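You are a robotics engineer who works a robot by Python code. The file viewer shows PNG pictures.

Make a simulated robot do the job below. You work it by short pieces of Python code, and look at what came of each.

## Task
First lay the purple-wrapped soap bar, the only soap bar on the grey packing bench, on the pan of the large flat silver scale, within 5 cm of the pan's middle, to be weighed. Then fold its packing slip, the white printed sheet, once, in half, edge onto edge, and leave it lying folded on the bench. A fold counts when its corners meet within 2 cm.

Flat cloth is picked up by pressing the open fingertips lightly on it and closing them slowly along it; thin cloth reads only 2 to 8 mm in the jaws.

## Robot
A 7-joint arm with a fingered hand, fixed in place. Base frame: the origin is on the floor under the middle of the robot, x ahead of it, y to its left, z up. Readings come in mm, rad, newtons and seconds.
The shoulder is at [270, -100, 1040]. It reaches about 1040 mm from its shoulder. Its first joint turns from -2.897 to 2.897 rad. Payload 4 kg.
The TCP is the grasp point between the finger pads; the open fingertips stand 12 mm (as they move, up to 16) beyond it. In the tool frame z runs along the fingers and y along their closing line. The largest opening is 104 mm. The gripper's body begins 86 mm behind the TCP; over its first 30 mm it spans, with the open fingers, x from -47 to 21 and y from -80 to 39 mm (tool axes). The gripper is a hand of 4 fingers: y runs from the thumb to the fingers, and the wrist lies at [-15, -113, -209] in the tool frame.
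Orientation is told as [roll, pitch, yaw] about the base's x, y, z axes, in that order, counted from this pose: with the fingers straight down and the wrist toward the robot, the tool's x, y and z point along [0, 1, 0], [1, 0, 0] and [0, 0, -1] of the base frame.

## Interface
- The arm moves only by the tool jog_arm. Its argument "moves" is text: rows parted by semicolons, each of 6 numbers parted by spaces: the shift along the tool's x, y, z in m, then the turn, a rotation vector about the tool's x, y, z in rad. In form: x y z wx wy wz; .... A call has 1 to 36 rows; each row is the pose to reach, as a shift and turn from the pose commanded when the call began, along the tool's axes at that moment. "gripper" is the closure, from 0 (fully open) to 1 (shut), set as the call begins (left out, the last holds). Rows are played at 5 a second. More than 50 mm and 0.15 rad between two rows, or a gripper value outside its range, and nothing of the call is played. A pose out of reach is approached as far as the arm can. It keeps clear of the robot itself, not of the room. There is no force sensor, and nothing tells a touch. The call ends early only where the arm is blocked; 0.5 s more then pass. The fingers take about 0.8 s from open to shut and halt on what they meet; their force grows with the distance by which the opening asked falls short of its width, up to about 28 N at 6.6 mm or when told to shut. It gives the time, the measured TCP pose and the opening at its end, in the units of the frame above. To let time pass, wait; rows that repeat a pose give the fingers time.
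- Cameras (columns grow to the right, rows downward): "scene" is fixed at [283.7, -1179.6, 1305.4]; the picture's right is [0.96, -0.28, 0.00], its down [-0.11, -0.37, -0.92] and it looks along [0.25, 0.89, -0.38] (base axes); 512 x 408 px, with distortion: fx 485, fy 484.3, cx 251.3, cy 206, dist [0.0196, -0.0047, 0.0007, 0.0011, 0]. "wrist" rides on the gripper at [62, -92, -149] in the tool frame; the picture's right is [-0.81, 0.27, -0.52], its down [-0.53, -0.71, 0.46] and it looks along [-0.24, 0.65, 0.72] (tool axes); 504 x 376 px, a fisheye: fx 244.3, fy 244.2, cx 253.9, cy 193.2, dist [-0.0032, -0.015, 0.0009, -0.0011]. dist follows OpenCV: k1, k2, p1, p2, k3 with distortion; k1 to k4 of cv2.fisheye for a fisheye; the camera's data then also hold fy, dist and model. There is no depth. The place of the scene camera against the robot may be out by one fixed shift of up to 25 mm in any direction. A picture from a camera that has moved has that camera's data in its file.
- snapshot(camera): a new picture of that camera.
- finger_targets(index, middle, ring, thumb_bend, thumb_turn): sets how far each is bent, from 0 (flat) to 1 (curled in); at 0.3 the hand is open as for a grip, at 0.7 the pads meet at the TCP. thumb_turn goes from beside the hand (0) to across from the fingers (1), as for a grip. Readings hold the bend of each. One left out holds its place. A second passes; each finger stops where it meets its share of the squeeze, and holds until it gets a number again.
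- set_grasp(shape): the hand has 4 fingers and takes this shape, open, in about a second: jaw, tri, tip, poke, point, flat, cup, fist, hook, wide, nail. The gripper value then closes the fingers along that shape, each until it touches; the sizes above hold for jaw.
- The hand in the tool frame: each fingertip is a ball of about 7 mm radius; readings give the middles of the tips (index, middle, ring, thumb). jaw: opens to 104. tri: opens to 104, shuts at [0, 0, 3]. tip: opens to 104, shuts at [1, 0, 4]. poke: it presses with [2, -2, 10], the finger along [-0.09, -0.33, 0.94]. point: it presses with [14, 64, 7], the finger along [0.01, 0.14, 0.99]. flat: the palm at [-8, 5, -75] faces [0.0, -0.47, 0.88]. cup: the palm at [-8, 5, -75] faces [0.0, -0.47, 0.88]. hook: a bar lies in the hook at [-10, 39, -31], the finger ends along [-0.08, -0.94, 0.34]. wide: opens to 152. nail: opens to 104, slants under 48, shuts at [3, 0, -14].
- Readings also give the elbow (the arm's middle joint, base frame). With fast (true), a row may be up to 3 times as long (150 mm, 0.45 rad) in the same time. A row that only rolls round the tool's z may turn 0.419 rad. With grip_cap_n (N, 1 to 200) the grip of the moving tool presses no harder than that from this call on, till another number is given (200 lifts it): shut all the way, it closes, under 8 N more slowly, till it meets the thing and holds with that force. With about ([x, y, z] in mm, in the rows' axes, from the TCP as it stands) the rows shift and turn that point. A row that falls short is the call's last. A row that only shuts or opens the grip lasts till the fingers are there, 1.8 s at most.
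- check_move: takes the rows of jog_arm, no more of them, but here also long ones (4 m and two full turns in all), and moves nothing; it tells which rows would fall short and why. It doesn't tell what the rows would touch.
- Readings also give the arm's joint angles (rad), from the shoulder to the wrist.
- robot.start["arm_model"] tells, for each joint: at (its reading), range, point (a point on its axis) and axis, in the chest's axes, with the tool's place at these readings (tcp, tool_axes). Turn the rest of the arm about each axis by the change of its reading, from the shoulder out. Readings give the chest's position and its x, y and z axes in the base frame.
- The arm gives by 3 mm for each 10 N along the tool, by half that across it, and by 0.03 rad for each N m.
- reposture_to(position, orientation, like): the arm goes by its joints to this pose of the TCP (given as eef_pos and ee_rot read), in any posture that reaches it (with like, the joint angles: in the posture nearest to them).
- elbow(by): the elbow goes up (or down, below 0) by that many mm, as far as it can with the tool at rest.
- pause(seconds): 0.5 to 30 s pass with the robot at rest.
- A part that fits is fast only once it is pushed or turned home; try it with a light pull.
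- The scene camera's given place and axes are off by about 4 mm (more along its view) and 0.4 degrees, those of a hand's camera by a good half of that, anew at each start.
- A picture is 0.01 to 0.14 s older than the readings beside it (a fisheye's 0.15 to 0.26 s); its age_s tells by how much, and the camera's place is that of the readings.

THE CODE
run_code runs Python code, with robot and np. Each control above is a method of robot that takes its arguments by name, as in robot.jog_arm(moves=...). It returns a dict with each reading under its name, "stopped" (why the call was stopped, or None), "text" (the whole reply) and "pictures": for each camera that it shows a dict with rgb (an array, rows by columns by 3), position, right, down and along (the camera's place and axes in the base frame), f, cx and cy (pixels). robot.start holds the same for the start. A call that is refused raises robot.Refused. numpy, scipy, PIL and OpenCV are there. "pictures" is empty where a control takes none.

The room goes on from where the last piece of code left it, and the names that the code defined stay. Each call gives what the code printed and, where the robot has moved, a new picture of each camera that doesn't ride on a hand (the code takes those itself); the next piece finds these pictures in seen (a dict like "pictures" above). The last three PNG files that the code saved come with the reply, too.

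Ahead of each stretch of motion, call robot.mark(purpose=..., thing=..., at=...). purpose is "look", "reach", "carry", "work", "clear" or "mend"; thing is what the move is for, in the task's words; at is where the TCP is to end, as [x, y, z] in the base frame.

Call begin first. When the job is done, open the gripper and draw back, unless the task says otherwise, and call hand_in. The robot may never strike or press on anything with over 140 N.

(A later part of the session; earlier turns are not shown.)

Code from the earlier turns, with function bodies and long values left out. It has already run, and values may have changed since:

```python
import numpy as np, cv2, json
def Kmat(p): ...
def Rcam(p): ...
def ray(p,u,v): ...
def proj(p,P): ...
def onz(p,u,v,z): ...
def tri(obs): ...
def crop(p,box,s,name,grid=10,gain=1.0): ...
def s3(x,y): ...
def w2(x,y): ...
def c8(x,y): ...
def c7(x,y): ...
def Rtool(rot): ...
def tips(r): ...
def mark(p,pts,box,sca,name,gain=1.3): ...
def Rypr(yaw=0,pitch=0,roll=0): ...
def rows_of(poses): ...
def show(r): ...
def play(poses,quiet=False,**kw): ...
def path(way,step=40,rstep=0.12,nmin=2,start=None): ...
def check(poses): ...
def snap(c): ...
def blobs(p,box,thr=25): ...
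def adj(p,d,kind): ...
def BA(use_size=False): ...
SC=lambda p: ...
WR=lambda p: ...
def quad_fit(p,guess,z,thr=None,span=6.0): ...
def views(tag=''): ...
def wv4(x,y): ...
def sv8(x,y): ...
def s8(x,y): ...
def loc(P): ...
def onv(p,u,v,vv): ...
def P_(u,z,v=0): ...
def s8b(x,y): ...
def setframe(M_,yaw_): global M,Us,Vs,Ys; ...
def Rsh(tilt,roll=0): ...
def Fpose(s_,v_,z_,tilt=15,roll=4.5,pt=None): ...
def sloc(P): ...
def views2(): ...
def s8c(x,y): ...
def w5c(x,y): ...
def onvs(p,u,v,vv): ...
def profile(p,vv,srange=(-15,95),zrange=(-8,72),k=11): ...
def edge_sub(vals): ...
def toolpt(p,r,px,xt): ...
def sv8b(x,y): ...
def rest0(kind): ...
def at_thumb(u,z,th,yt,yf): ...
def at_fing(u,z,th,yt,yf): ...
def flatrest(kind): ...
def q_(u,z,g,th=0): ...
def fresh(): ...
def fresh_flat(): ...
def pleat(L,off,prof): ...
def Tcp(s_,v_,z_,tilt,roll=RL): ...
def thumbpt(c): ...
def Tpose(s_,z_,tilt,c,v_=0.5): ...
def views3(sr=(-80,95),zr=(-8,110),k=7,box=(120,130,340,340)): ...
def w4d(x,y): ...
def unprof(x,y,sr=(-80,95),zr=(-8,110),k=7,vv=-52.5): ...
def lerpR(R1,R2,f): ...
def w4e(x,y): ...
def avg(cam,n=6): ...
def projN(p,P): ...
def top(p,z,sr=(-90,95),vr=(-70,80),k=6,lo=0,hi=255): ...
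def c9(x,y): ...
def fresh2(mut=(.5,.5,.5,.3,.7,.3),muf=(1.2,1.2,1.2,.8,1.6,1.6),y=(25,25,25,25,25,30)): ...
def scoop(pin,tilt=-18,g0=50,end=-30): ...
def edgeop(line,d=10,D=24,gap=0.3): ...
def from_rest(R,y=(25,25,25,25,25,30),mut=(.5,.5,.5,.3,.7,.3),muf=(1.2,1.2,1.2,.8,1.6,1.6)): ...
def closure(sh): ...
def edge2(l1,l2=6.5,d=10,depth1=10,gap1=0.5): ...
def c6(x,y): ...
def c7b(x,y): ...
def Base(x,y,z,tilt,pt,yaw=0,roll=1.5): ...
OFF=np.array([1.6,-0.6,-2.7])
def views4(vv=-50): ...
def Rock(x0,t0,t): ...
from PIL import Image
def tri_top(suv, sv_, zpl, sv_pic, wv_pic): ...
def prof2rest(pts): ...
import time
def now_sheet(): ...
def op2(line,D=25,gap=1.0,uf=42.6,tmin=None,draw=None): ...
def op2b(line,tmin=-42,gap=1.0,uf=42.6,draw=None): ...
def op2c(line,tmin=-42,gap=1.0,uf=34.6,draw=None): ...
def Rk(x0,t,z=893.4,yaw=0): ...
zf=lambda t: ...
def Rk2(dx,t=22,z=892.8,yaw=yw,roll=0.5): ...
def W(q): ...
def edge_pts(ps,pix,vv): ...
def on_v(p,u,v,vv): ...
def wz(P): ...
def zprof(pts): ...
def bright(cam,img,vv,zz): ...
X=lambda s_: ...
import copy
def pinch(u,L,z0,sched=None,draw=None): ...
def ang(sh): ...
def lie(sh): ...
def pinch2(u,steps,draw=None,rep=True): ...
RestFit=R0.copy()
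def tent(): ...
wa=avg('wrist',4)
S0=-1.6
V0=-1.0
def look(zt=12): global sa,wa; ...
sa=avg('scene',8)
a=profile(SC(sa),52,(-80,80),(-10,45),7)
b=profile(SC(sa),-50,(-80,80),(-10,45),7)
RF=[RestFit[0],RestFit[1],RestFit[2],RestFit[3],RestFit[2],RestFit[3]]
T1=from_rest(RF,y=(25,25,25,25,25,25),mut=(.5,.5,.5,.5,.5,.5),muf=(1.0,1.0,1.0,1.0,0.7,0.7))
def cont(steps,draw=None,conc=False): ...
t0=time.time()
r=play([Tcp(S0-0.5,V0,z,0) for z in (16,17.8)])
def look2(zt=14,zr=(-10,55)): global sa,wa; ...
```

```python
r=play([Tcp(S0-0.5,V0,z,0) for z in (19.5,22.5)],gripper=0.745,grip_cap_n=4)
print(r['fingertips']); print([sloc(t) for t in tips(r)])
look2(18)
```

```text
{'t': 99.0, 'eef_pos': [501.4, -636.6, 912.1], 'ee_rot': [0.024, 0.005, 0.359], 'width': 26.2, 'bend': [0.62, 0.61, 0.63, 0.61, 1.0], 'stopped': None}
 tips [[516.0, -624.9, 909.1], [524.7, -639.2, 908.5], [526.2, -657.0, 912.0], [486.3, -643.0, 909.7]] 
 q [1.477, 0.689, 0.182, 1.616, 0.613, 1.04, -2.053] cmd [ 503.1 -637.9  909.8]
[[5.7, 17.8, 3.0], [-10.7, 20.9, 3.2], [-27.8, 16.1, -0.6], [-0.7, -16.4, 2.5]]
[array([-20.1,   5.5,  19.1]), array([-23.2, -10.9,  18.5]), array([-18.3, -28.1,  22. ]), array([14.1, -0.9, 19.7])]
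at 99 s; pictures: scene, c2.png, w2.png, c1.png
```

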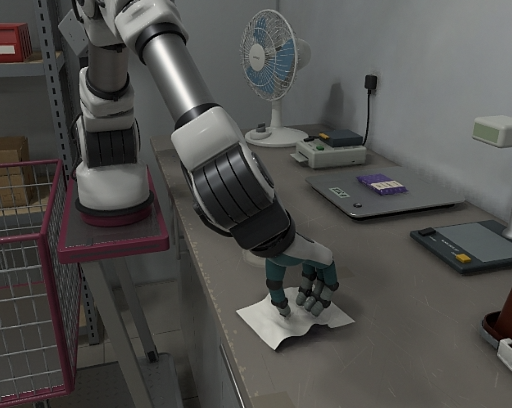

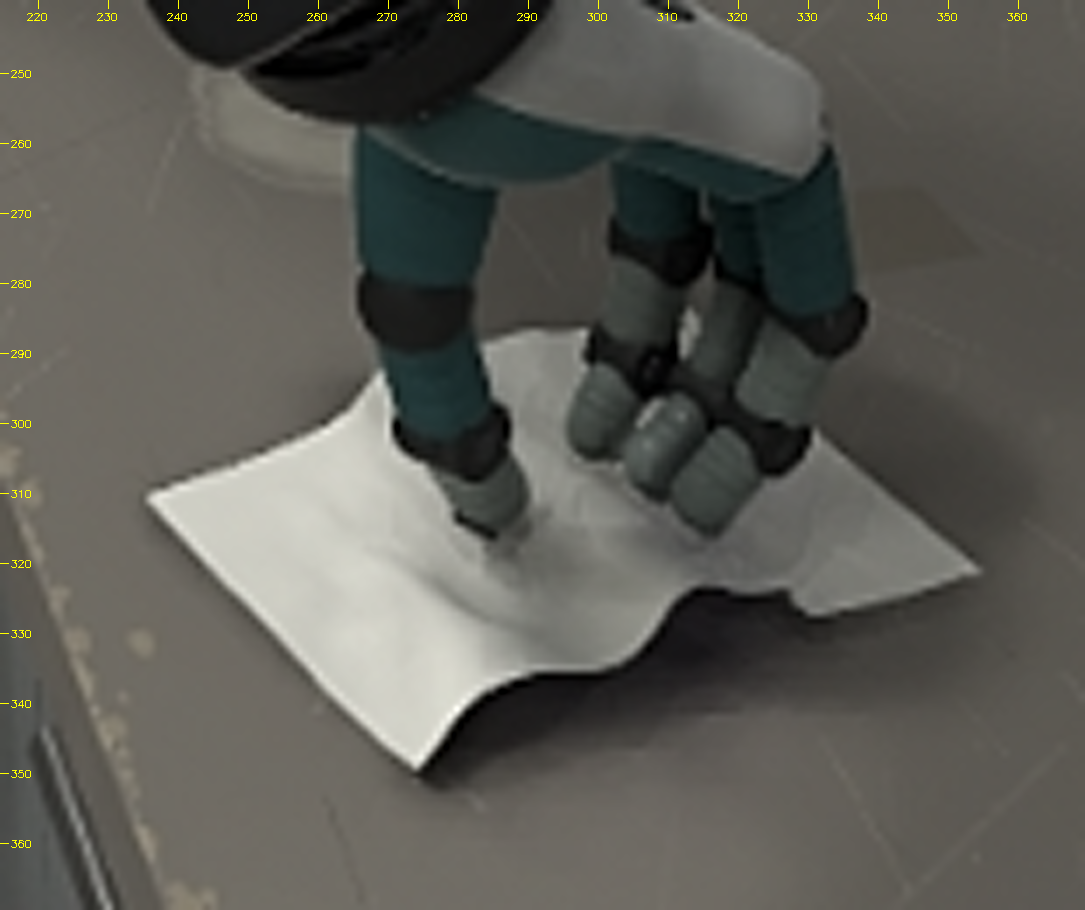

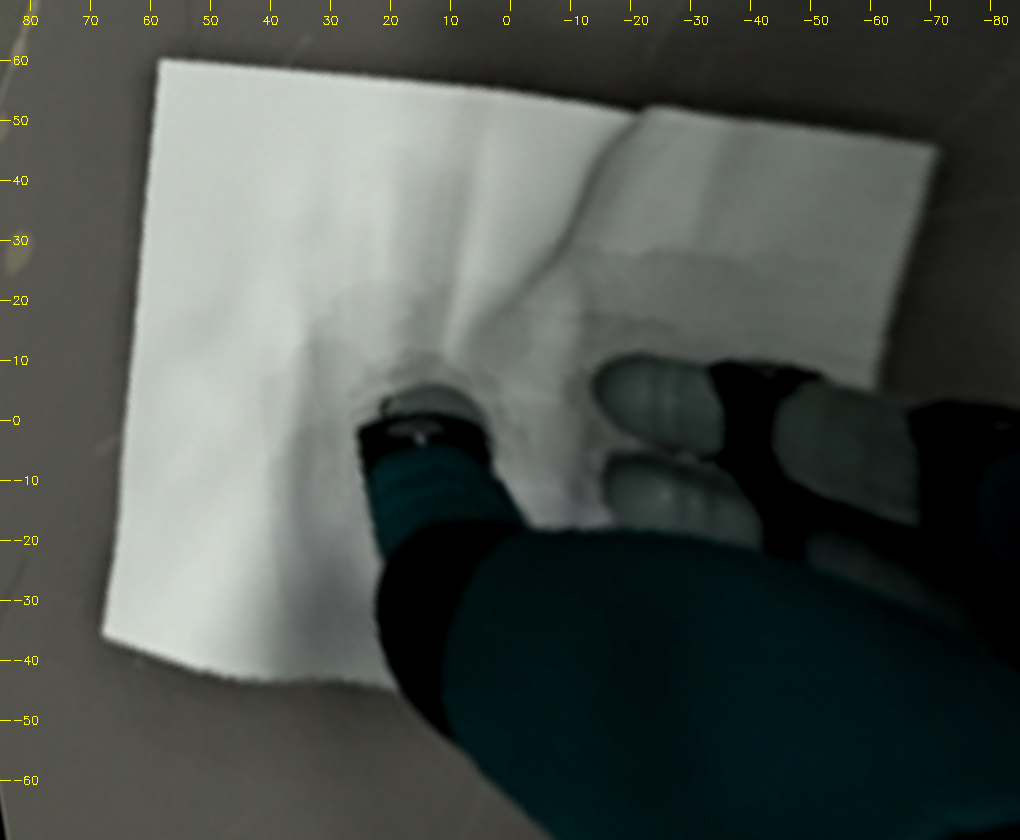

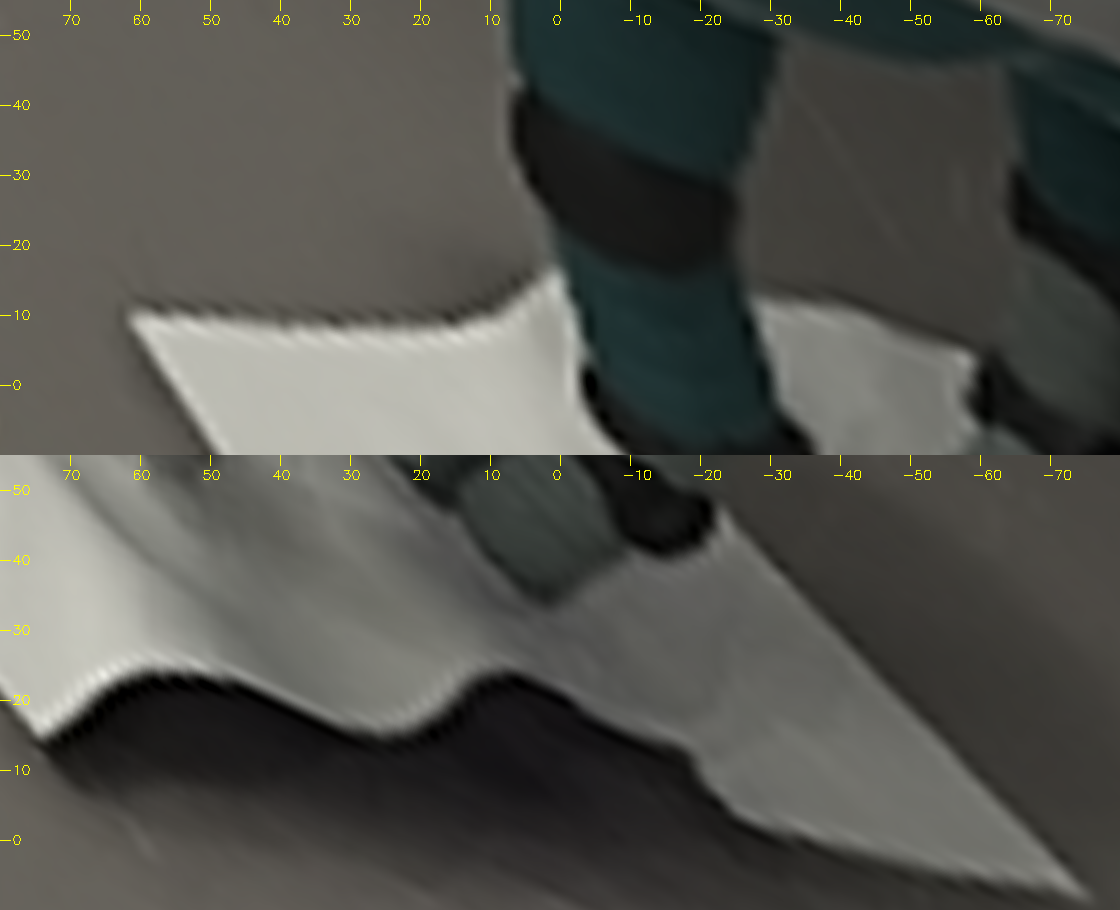

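```python
RF=[RestFit[0],RestFit[1],RestFit[2],RestFit[3],RestFit[2],RestFit[3]]
T2=from_rest(RF,y=(25,25,25,25,25,25),mut=(.4,.4,.4,.4,.4,.4),muf=(.7,.7,.7,.7,.55,.55))
T2.x=T2.x-(T2.x[:,:1].real+T2.x[:,-1:].real)/2
def pinch3(u,L,steps,draw=None,z0=9.8,T=None):
    sh=copy.deepcopy(T or T2); sh.frames=[]
    sh.q=np.array(q_(u,50,L),float); sh.go(q_(u,z0,L),0.35); z=z0
    for g_,z1 in steps:
        sh.go(q_(u,z,g_),0.2,snaps=1); sh.go(q_(u,z1,g_),0.2,snaps=0); z=z1
    sh.go(q_(u,85,7.4),0.3)
    print('u',u,L,steps); sh.rep(2,17); s2=lie(sh); sh.frames+=s2.frames
    if draw: sh.draw(draw,-80,80,1.15,8,zt=135,zb=5)
    return sh,s2
t0=time.time()
D1=pinch3(2,36,[(25,16),(19,26),(13,40),(7.4,50)],'m1.png')
D2=pinch3(2,42,[(28,17),(20,30),(13,42),(7.4,50)],'m2.png')
D3=pinch3(2,48,[(30,17),(21,28),(13,38),(7.4,50)],'m3.png'); print(time.time()-t0)
```

```text
u 2 36 [(25, 16), (19, 26), (13, 40), (7.4, 50)]
[-21, -16, 1, 19, 23, 4, -41, -24, 5, -2, -27, 14, 13, 2, 1] sum -93 gap 135.5 h 17.2
[1, -2, 1, 30, 18, -28, -13, -105, -26, 27, 4, -14, 9, 1, 0] sum -92 gap 17.5 h 105.0
[-1, 4, 9, 41, 4, -51, 2, -92, -17, -1, 1, -1, 15, -1, -1] sum -93 gap 16.6 h 110.2
[-9, -1, 7, 41, 14, -26, -31, -93, -4, -1, -15, 5, 13, 0, -1] sum -114 gap 9.9 h 110.4
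[-1, 4, 9, 42, 4, -51, 2, -95, -17, -1, 1, -1, 15, -1, -1] sum -95 gap 16.9 h 107.2
[-9, -1, 7, 41, 14, -26, -31, -98, -4, -1, -15, 5, 13, 0, -1] sum -119 gap 15.9 h 108.3
  lying: gap [133.   70.1  72.7  68.7  68.5  60.9] du [127.3  34.7  38.   34.3  34.2  27.2] h [38.7 61.1 62.1 59.7 59.6 54.7]
u 2 42 [(28, 17), (20, 30), (13, 42), (7.4, 50)]
[-21, -14, 3, 16, 23, 4, -41, -24, 5, -2, -27, 14, 3, 3, 1] sum -101 gap 136.3 h 17.3
[1, -2, 18, 11, 18, -28, -13, -90, -29, 27, 4, -14, -1, 6, 0] sum -88 gap 12.0 h 115.5
[-1, 4, 26, 19, 4, -51, 2, -40, -64, -1, 1, -1, -1, 7, -1] sum -102 gap 21.7 h 112.2
[-9, -1, 18, 19, 14, -26, -31, -22, -66, -1, -15, 5, 1, 6, -1] sum -123 gap 10.4 h 110.6
[-1, 4, 26, 19, 4, -51, 2, -55, -51, -1, 1, -1, -1, 6, -1] sum -103 gap 20.6 h 113.9
[-9, -1, 18, 19, 14, -26, -31, -79, -4, -1, -15, 5, 1, 5, -1] sum -118 gap 9.8 h 111.8
  lying: gap [132.4  82.9  69.1  62.   68.5  71.7] du [126.7  47.6  27.8  16.4  29.1  34.3] h [40.5 68.1 63.4 60.  62.3 63.2]
u 2 48 [(30, 17), (21, 28), (13, 38), (7.4, 50)]
[-15, -3, 1, 16, 23, 4, -41, -24, 5, -2, -27, 14, 3, 2, 1] sum -88 gap 139.0 h 14.6
[1, 16, 1, 11, 18, -28, -13, -77, -32, 27, 4, -14, -1, 1, 0] sum -82 gap 11.7 h 121.0
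[-1, 14, 9, 19, 4, -51, 2, -32, -50, -1, 1, -1, -1, -1, 2] sum -91 gap 9.8 h 119.1
[-9, 9, 7, 19, 14, -26, -31, -21, -55, -1, -15, 5, 1, 0, 2] sum -114 gap 5.9 h 117.2
[-1, 15, 9, 19, 4, -51, 2, -24, -59, -1, 1, -1, -1, -1, 2] sum -92 gap 10.1 h 117.4
[-9, 8, 7, 19, 14, -26, -31, -21, -56, -1, -15, 5, 1, 0, 2] sum -116 gap 6.1 h 117.0
  lying: gap [136.1  95.2  94.5  76.9  92.   74.1] du [132.   62.3  57.8  31.2  53.6  28. ] h [36.1 72.2 75.  70.5 75.  68.8]
58.335052251815796
at 99 s; pictures: m1.png, m2.png, m3.png
```

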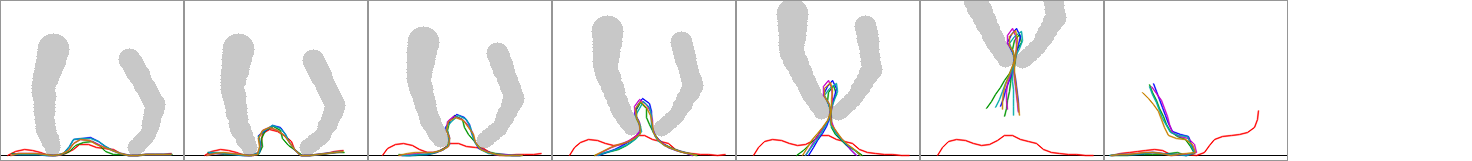

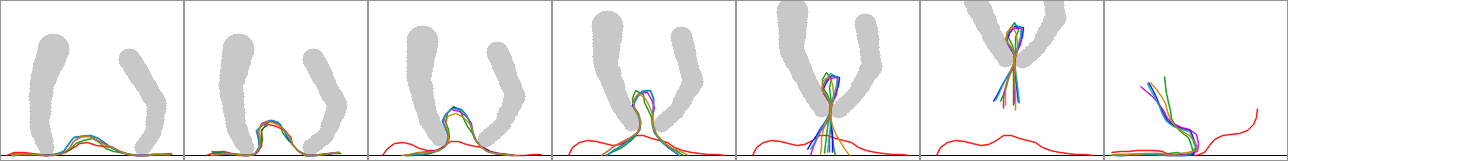

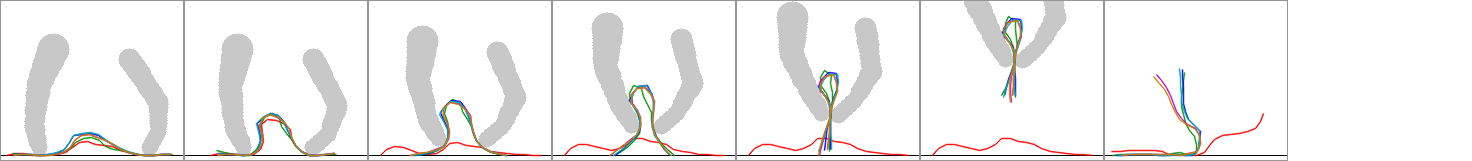

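```python
def stage1(u,L,steps,z0=9.6,T=None,openL=45):
    sh=copy.deepcopy(T or T2); sh.frames=[]
    sh.q=np.array(q_(u,50,L),float); sh.go(q_(u,z0,L),0.35); z=z0
    for g_,z1 in steps:
        sh.go(q_(u,z,g_),0.25,snaps=1); 
        if z1!=z: sh.go(q_(u,z1,g_),0.2,snaps=0)
        z=z1
    sh.go(q_(u,z,openL),0.5,snaps=0); sh.go(q_(u,z+12,openL),0.4,snaps=1)
    print('u',u,L,steps); sh.rep(1,18); print('crown u',np.array([x[np.argmax(x.imag)].real for x in sh.x]).round(1))
    return sh
t0=time.time()
E1=stage1(1.5,50,[(37,15),(26,22),(16,27),(7.4,27)]); E1.draw('m1.png',-80,80,1.3,7,zt=110,zb=5)
E2=stage1(1.5,57,[(38,14),(22,19),(7.4,19)],openL=52); E2.draw('m2.png',-80,80,1.3,7,zt=110,zb=5)
E3=stage1(1.5,44,[(34,16),(25,24),(16,31),(7.4,33)]); E3.draw('m3.png',-80,80,1.3,7,zt=110,zb=5)
print(time.time()-t0)
```

```text
u 1.5 50 [(37, 15), (26, 22), (16, 27), (7.4, 27)]
[-28, -13, -16, 1, 16, 23, 4, -41, -24, 5, -2, -27, 14, 3, 2, 1, 1] sum -98 gap 138.0 h 16.0
[2, 1, -2, 1, 11, 18, -28, -13, -68, -46, 27, 4, -14, -1, 1, 0, 0] sum -105 gap 91.9 h 56.4
[-1, -1, 4, 9, 19, 4, -51, 2, -51, -32, -1, 1, -1, -1, -1, -1, -1] sum -106 gap 98.0 h 53.1
[-8, -9, -1, 7, 19, 14, -26, -31, -21, -61, -1, -15, 5, 1, 0, -1, -1] sum -133 gap 72.8 h 60.9
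[-1, -1, 4, 9, 19, 4, -51, 2, -24, -70, -1, 1, -1, -1, -1, -1, -1] sum -117 gap 77.7 h 59.8
[-8, -9, -1, 7, 19, 14, -26, -31, -67, -31, -1, -15, 5, 4, 0, -1, -1] sum -147 gap 92.8 h 55.6
crown u [-8.  -1.  -2.2  5.5 -9.8 -4.2]
u 1.5 57 [(38, 14), (22, 19), (7.4, 19)]
[-20, -14, -4, 29, 16, 23, 4, -41, -24, -2, -68, -27, 14, 3, 2, 1, 14] sum -112 gap 114.0 h 38.4
[2, 9, -2, 1, 11, 18, -28, -13, -66, -41, 27, 4, -14, -1, 1, 0, 11] sum -77 gap 109.1 h 47.4
[-1, 2, 4, 9, 19, 4, -51, 2, -24, -49, -1, 1, -1, -1, -1, -1, 17] sum -76 gap 116.0 h 41.8
[-8, 16, -1, 7, 19, 14, -26, -31, -31, -28, -1, -15, 5, 1, 0, -1, 15] sum -69 gap 120.7 h 38.1
[-1, 2, 4, 9, 19, 4, -51, 2, -24, -49, -1, 1, -1, -1, -1, -1, 17] sum -76 gap 71.8 h 71.1
[-8, 16, -1, 7, 19, 14, -26, -31, -32, -26, -1, -15, 5, 1, 0, -1, 15] sum -69 gap 121.0 h 38.0
crown u [ 5.6 -0.3  9.3 -0.6  9.3  0.5]
u 1.5 44 [(34, 16), (25, 24), (16, 31), (7.4, 33)]
[-28, -21, -12, 1, 16, 23, 4, -41, -24, 5, -2, -27, 14, 3, 2, 1, 1] sum -102 gap 137.0 h 16.6
[2, 1, -2, 1, 11, 18, -28, -13, -83, -54, 27, 4, -14, -1, 1, 0, 0] sum -127 gap 58.7 h 66.3
[-1, -1, 4, 9, 19, 4, -51, 2, -84, -17, -1, 1, -1, -1, -1, -1, -1] sum -124 gap 67.7 h 64.1
[-8, -9, -1, 7, 19, 14, -26, -31, -21, -4, -1, -15, 5, 1, 0, -1, -1] sum -76 gap 139.6 h 20.1
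[-1, -1, 4, 9, 19, 4, -51, 2, -96, -17, -1, 1, -1, -1, -1, -1, -1] sum -136 gap 59.6 h 66.1
[-8, -9, -1, 7, 19, 14, -26, -31, -21, -4, -1, -15, 5, 1, 0, -1, -1] sum -76 gap 139.6 h 20.1
crown u [-9.   0.  -1.   1.9 -1.5  1.6]
46.87893748283386
at 99 s; pictures: m1.png, m2.png, m3.png
```

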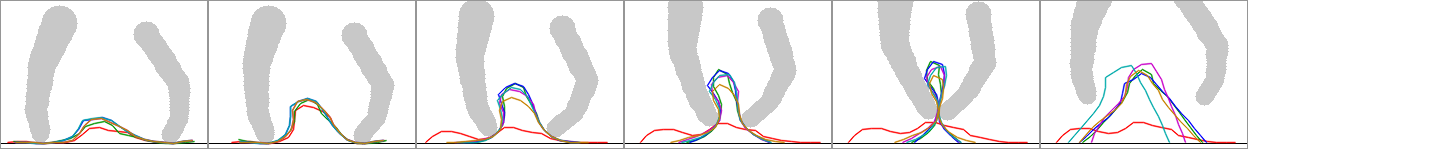

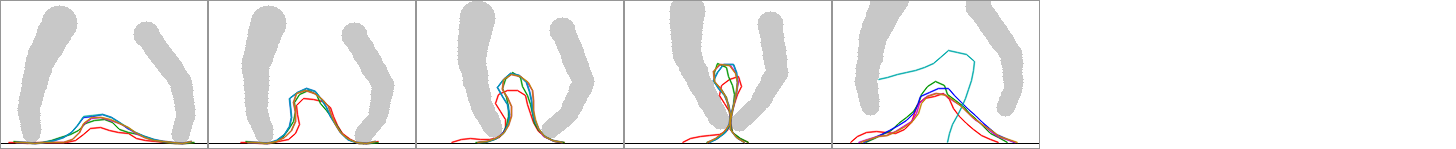

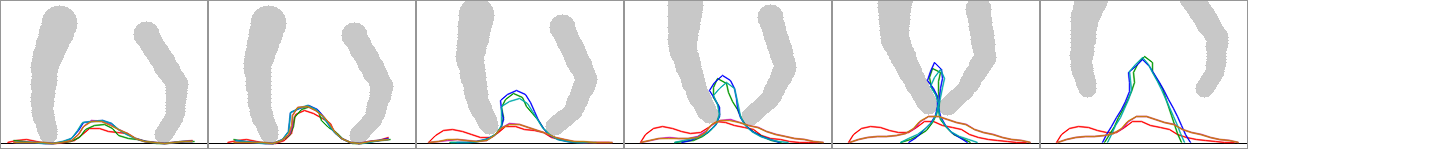

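```python
RF=[RestFit[4],RestFit[1],RestFit[2],RestFit[3],RestFit[2],RestFit[3]]
RF[0]=RF[0].copy(); RF[0][:4]*=0.5
T3=from_rest(RF,y=(25,25,25,25,25,25),mut=(.4,.4,.4,.4,.4,.4),muf=(.8,.7,.7,.7,.55,.55))
T3.x=T3.x-(T3.x[:,:1].real+T3.x[:,-1:].real)/2
t0=time.time()
E1=stage1(1.5,50,[(35,14),(25,21),(16,27),(7.4,30)],T=T3); E1.draw('m1.png',-80,80,1.3,7,zt=110,zb=5)
def stage2(E,dz,du=0,steps=((18,4),(12,11),(7.4,16)),draw=None):
    sh=copy.deepcopy(E); sh.frames=[]
    mid=(sh.x[:,:1].real+sh.x[:,-1:].real)/2; sh.x=sh.x-mid
    h=np.median(sh.x.imag.max(1)); z=h+dz
    sh.q=np.array(q_(du,z+10,45),float); sh.go(q_(du,z,30),0.3)
    for g_,d in steps: sh.go(q_(du,z+d,g_),0.3)
    sh.go(q_(du,90,7.4),0.3)
    print('dz',dz,'du',du,'h',h); sh.rep(3,16); s2=lie(sh); sh.frames+=s2.frames
    if draw: sh.draw(draw,-80,80,1.3,7,zt=125,zb=5)
    return sh,s2
F1=stage2(E1,-9,draw='m2.png'); F2=stage2(E1,-15,draw='m3.png')
print(time.time()-t0)
```

```text
u 1.5 50 [(35, 14), (25, 21), (16, 27), (7.4, 30)]
[-14, -11, -8, 1, 16, 23, 4, -49, -17, 5, -2, -27, 14, 3, 2, 1, 1] sum -65 gap 141.4 h 13.3
[2, 1, -2, 1, 11, 18, -28, -13, -67, -47, 27, 4, -14, -1, 1, 0, 0] sum -105 gap 93.0 h 56.0
[-1, -1, 4, 9, 19, 4, -51, 2, -39, -45, -1, 1, -1, -1, -1, -1, -1] sum -106 gap 98.3 h 52.3
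[-8, -9, 2, 7, 19, 14, -26, -31, -21, -60, -1, -15, 5, 1, 0, -1, -1] sum -129 gap 77.4 h 59.7
[-1, -1, 4, 9, 19, 4, -51, 2, -63, -20, -1, 1, -1, -1, -1, -1, -1] sum -106 gap 97.6 h 53.6
[-8, -9, -1, 7, 19, 14, -26, -31, -21, -75, -1, -15, 5, 1, 0, -1, -1] sum -148 gap 50.2 h 65.4
crown u [-8.8 -0.7 -3.   0.7 -2.3  6.6]
dz -9 du 0 h 54.80886997291279
[-8, 1, 16, 23, 4, -49, -17, 5, -2, -27, 14, 3, 2] sum -65 gap 141.4 h 13.3
[-2, 1, 11, 18, -28, 0, -147, -47, 27, 4, -14, -1, 1] sum -172 gap 18.4 h 96.7
[4, 9, 19, 4, -29, 2, -138, -45, -1, 1, -1, -1, -1] sum -184 gap 20.4 h 101.3
[2, 7, 19, 14, -18, -31, -76, -71, -1, 2, 5, 1, 0] sum -171 gap 25.5 h 106.1
[4, 9, 19, 4, -36, 2, -148, -20, -1, 1, -1, -1, -1] sum -175 gap 20.8 h 102.3
[-1, 7, 19, 14, -26, -31, -60, -75, -1, -3, 5, 1, 0] sum -175 gap 17.9 h 108.6
  lying: gap [139.2   1.5   5.6   3.1   5.3   3.9] du [136.   -0.8  -0.5  -3.1   1.1  -3.6] h [32.6  6.   6.3 10.6  6.4 12.5]
dz -15 du 0 h 54.80886997291279
[-8, 1, 16, 23, 4, -49, -17, 5, -2, -27, 14, 3, 2] sum -65 gap 141.4 h 13.3
[-2, 1, 11, 18, -28, -13, -118, -47, 27, 4, -14, -1, 1] sum -155 gap 15.1 h 105.9
[4, 9, 19, 4, -51, 2, -114, -45, -1, 1, -1, -1, -1] sum -181 gap 18.3 h 108.6
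[2, 7, 19, 14, -26, -31, -41, -67, -1, -15, 5, 1, 0] sum -156 gap 14.2 h 111.1
[4, 9, 19, 4, -51, 2, -126, -20, 15, 1, -1, -1, -1] sum -152 gap 21.2 h 103.4
[-1, 7, 19, 14, -26, -31, -30, -75, -1, -15, 5, 1, 0] sum -157 gap 10.2 h 112.0
  lying: gap [139.2   6.7   1.1  26.1  13.8  27.8] du [136.   -0.6   0.7  -3.4   3.9  -4.1] h [32.6  9.9 10.4 26.2 13.9 27.8]
45.399250507354736
at 99 s; pictures: m1.png, m2.png, m3.png
```

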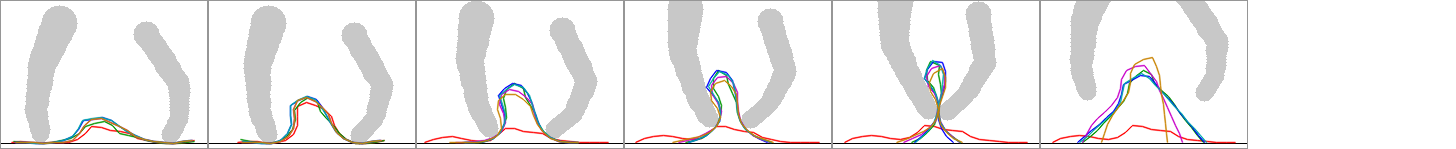

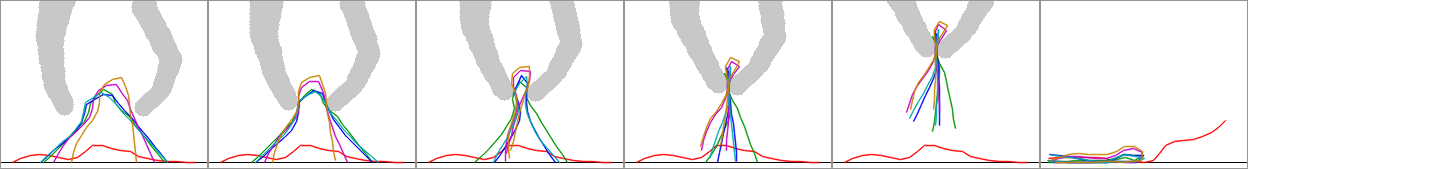

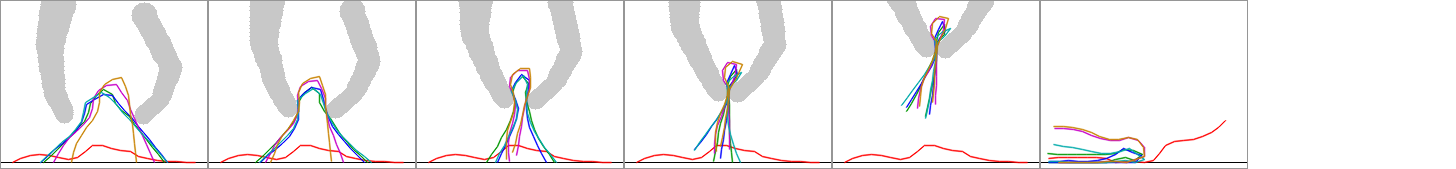

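```python
setframe((M+2.5*Us+1.5*Vs)[:2],14.8)
pe=Tcp(0,-1,32,-0.5)
robot.mark(purpose="mend",thing="packing slip",at=[float(v) for v in Tcp(0,-1,10,0)[0]-OFF])
r=play(path([pe],step=5,rstep=0.04),gripper=1-86/104,grip_cap_n=10)
print(r['fingertips']); print([sloc(t) for t in tips(r)])
look2(3)
```

```text
{'t': 100.2, 'eef_pos': [502.1, -634.1, 920.8], 'ee_rot': [0.027, -0.008, 0.259], 'width': 85.8, 'bend': [0.37, 0.37, 0.37, 0.37, 0.98], 'stopped': None}
 tips [[549.4, -614.9, 916.9], [553.1, -632.3, 916.9], [558.9, -648.5, 920.4], [452.5, -647.0, 917.4]] 
 q [1.487, 0.656, 0.18, 1.655, 0.665, 0.997, -2.007] cmd [ 502.8 -636.4  919.3]
[[6.3, 50.6, 4.5], [-11.4, 49.7, 4.0], [-28.5, 51.2, 0.0], [0.2, -51.3, 3.0]]
[array([-51.9,   6.9,  26.9]), array([-51. , -10.8,  26.9]), array([-52.5, -28. ,  30.4]), array([50. ,  0.7, 27.4])]
at 100 s; pictures: scene, c2.png, w2.png, c1.png
```

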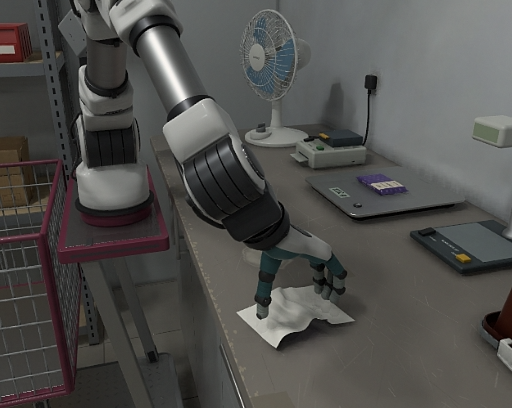

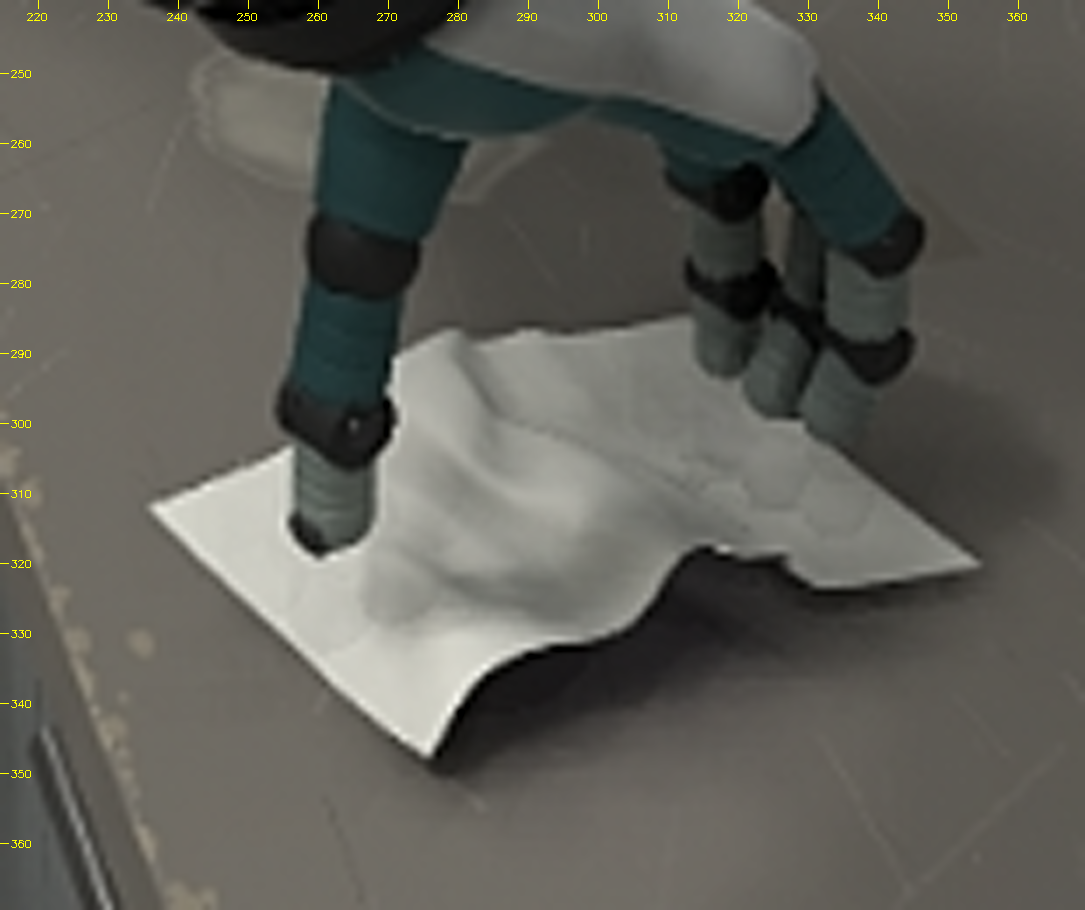

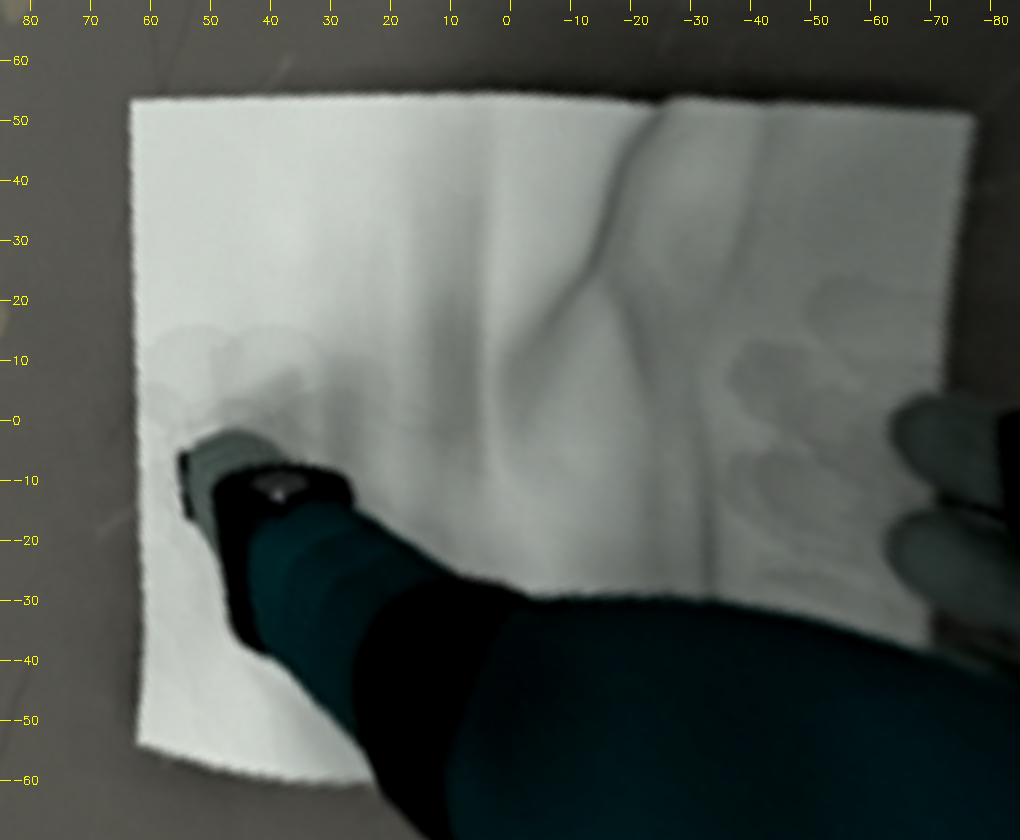

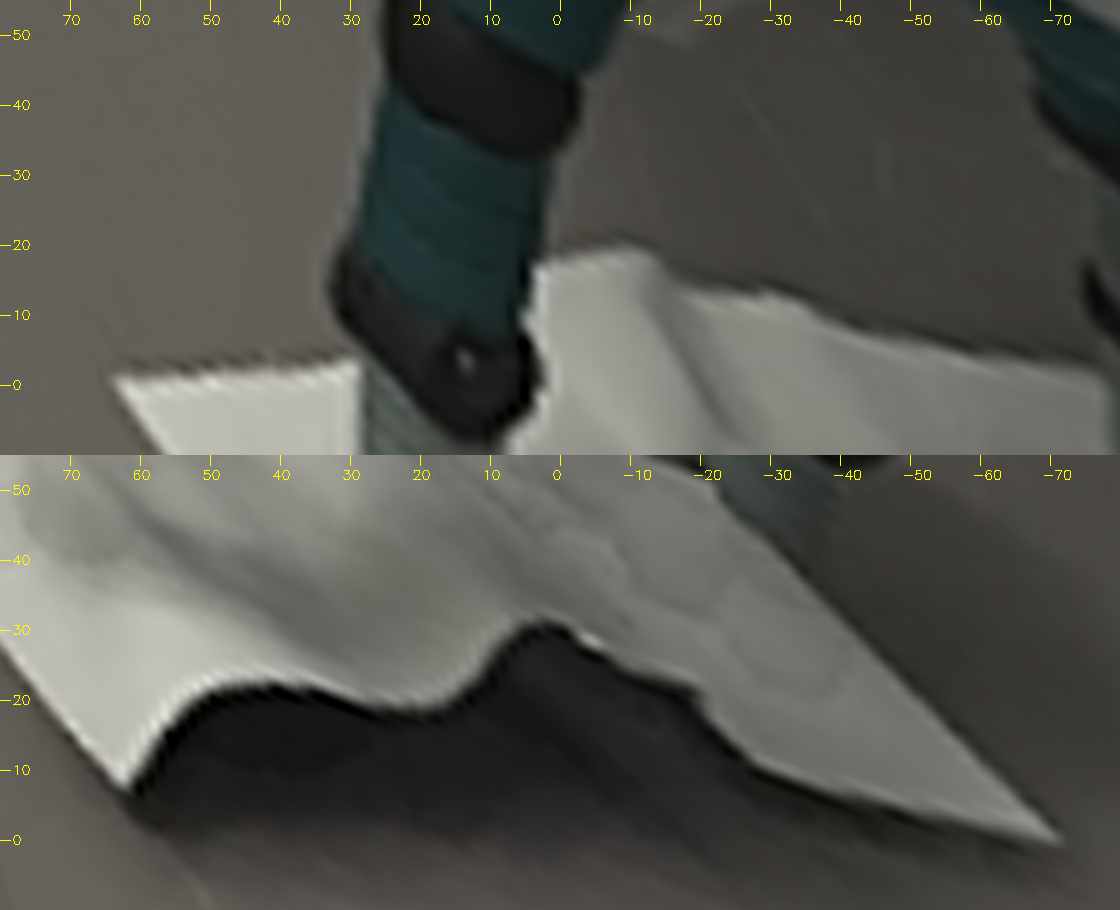

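```python
S0=-6.3; V0=-1.0; TL=-0.6
robot.mark(purpose="reach",thing="packing slip",at=[float(v) for v in Tcp(S0,V0,9.3,TL)[0]-OFF])
r=play([Tcp(-2.5,V0,28,TL),Tcp(-5.5,V0,22,TL),Tcp(S0,V0,16,TL),Tcp(S0,V0,12,TL),Tcp(S0,V0,10.2,TL)])
print(r['fingertips']); print([sloc(t) for t in tips(r)])
look2(3)
```

```text
{'t': 101.4, 'eef_pos': [507.4, -633.6, 899.1], 'ee_rot': [0.027, -0.008, 0.26], 'width': 85.8, 'bend': [0.37, 0.37, 0.37, 0.37, 0.98], 'stopped': None}
 tips [[554.7, -614.4, 895.2], [558.9, -631.8, 896.3], [564.2, -648.0, 898.7], [457.8, -646.5, 895.7]] 
 q [1.482, 0.688, 0.187, 1.667, 0.675, 0.956, -2.032] cmd [ 508.9 -634.8  897.5]
[[6.3, 50.6, 4.5], [-11.6, 50.2, 2.9], [-28.5, 51.2, 0.0], [0.2, -51.3, 3.0]]
[array([-57.2,   6.1,   5.2]), array([-56.8, -11.8,   6.3]), array([-57.8, -28.8,   8.7]), array([44.7, -0.2,  5.7])]
at 102 s; pictures: scene, c2.png, w2.png, c1.png
```

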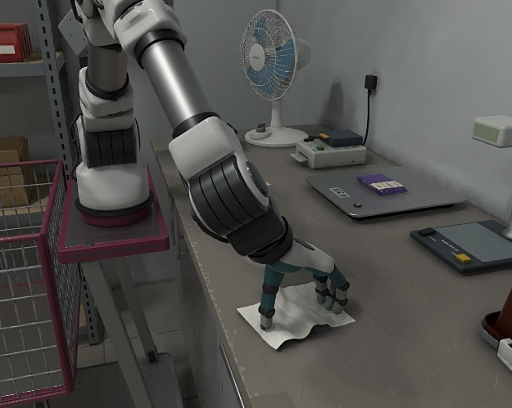

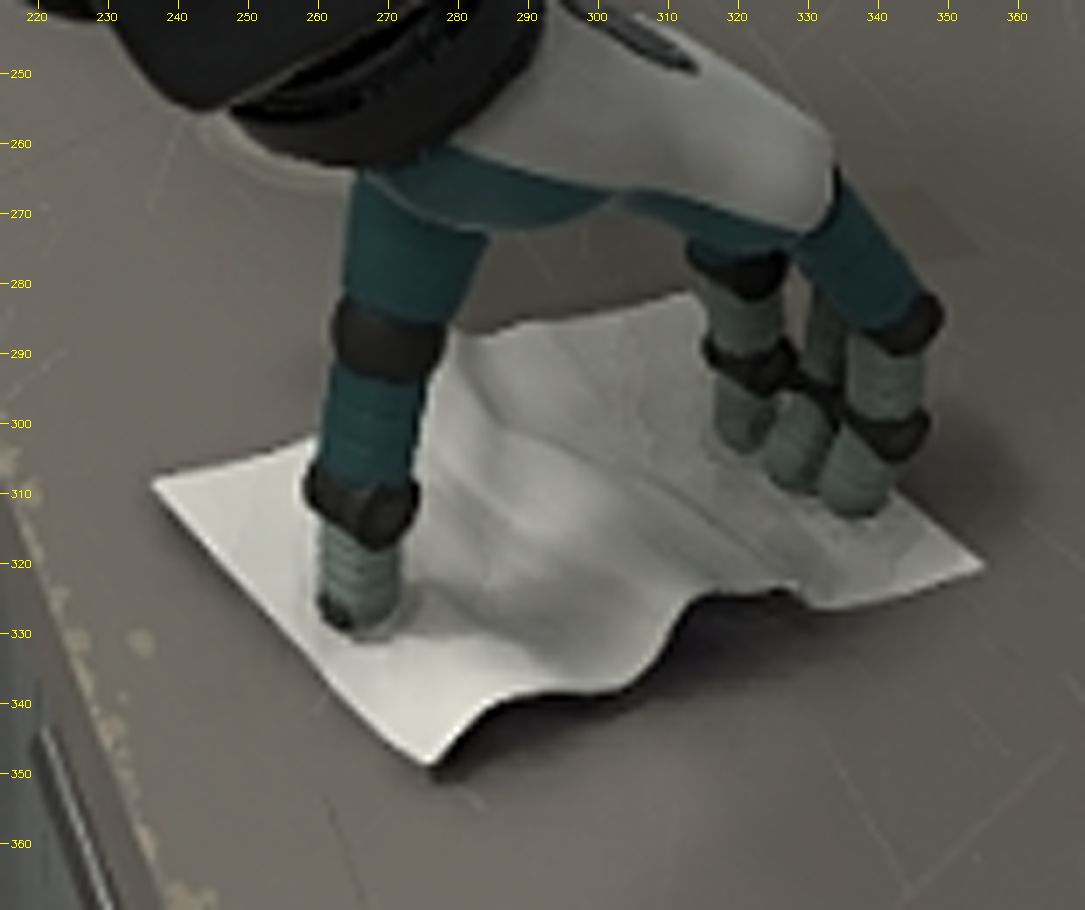

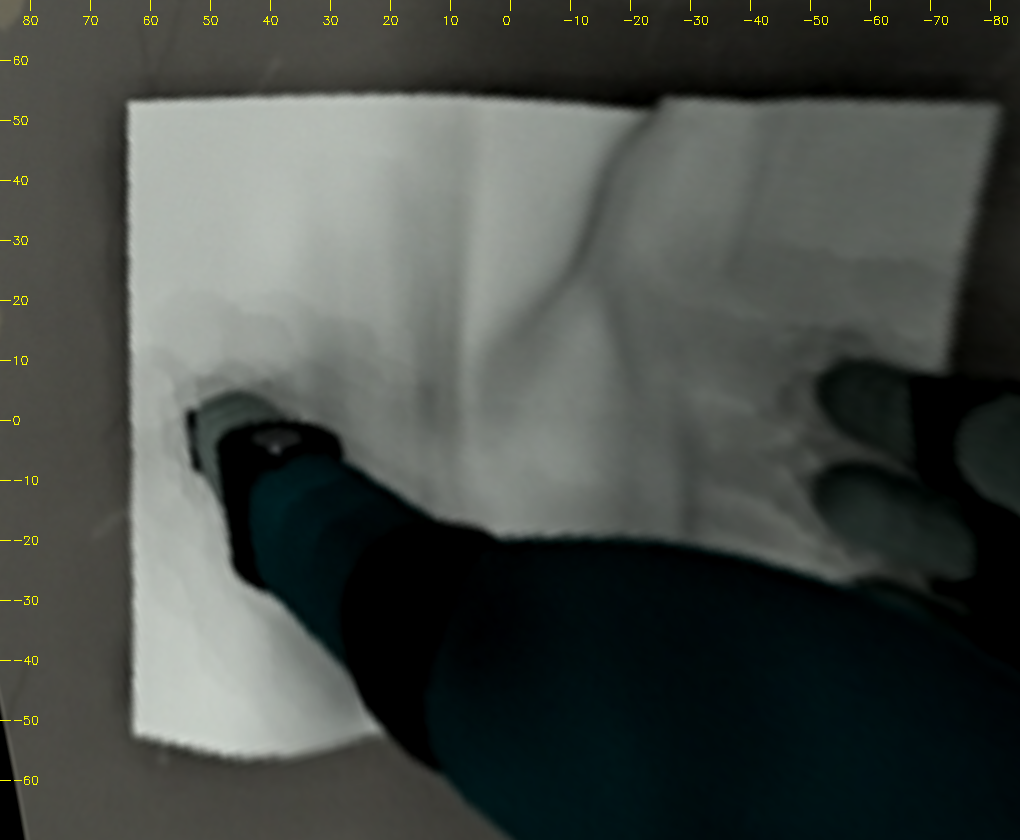

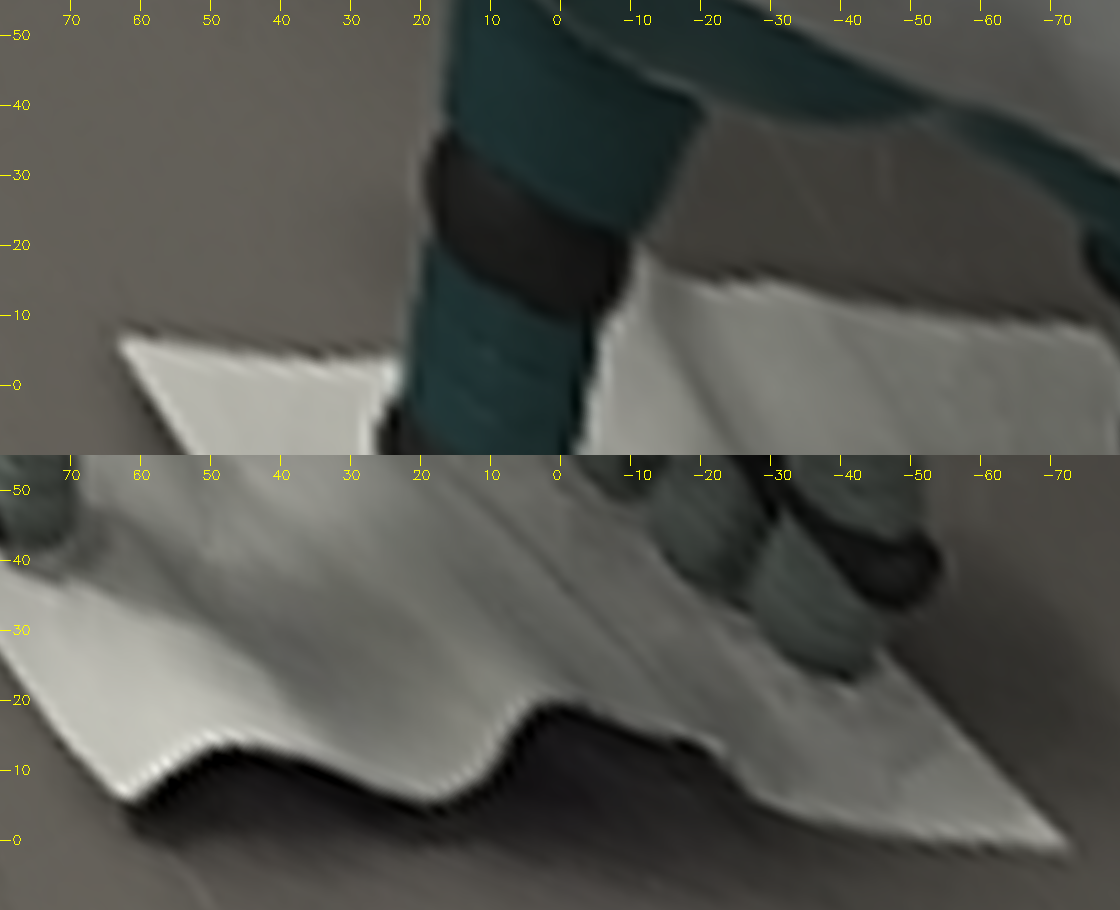

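```python
TL=-0.9
r=play([Tcp(S0,V0,8.9,TL)])
print(r['fingertips']); print([sloc(t) for t in tips(r)])
robot.mark(purpose="work",thing="packing slip",at=[float(v) for v in Tcp(S0,V0,30,0)[0]-OFF])
r=play([Tcp(S0,V0,8.9,TL)],gripper=1-68/104,grip_cap_n=10)
print(r['fingertips']); print([sloc(t) for t in tips(r)])
look2(3)
```

```text
{'t': 102.2, 'eef_pos': [507.6, -633.6, 899.1], 'ee_rot': [0.025, -0.017, 0.26], 'width': 85.9, 'bend': [0.37, 0.37, 0.37, 0.37, 0.98], 'stopped': None}
 tips [[554.9, -614.4, 895.6], [558.6, -631.1, 896.4], [564.4, -648.0, 899.3], [458.0, -646.5, 895.2]] 
 q [1.487, 0.689, 0.192, 1.667, 0.682, 0.956, -2.037] cmd [ 508.9 -634.8  896.2]
[[6.3, 50.6, 4.5], [-10.8, 49.9, 3.3], [-28.5, 51.2, 0.0], [0.2, -51.3, 3.0]]
[array([-57.4,   6. ,   5.6]), array([-56.7, -11.1,   6.4]), array([-58. , -28.9,   9.3]), array([44.5, -0.3,  5.2])]
{'t': 102.9, 'eef_pos': [506.9, -633.8, 899.1], 'ee_rot': [0.024, -0.014, 0.261], 'width': 72.8, 'bend': [0.43, 0.41, 0.43, 0.42, 0.99], 'stopped': None}
 tips [[546.5, -616.8, 896.0], [553.2, -632.9, 895.7], [554.8, -648.8, 898.4], [462.5, -645.7, 896.0]] 
 q [1.487, 0.688, 0.19, 1.667, 0.681, 0.956, -2.037] cmd [ 508.9 -634.8  896.2]
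[[6.1, 42.6, 3.8], [-11.2, 44.9, 3.8], [-26.9, 42.4, 0.6], [-0.1, -46.0, 2.5]]
[array([-48.6,   5.8,   6. ]), array([-51. , -11.5,   5.7]), array([-48.5, -27.2,   8.4]), array([40. , -0.6,  6. ])]
at 104 s; pictures: scene, c2.png, w2.png, c1.png
```

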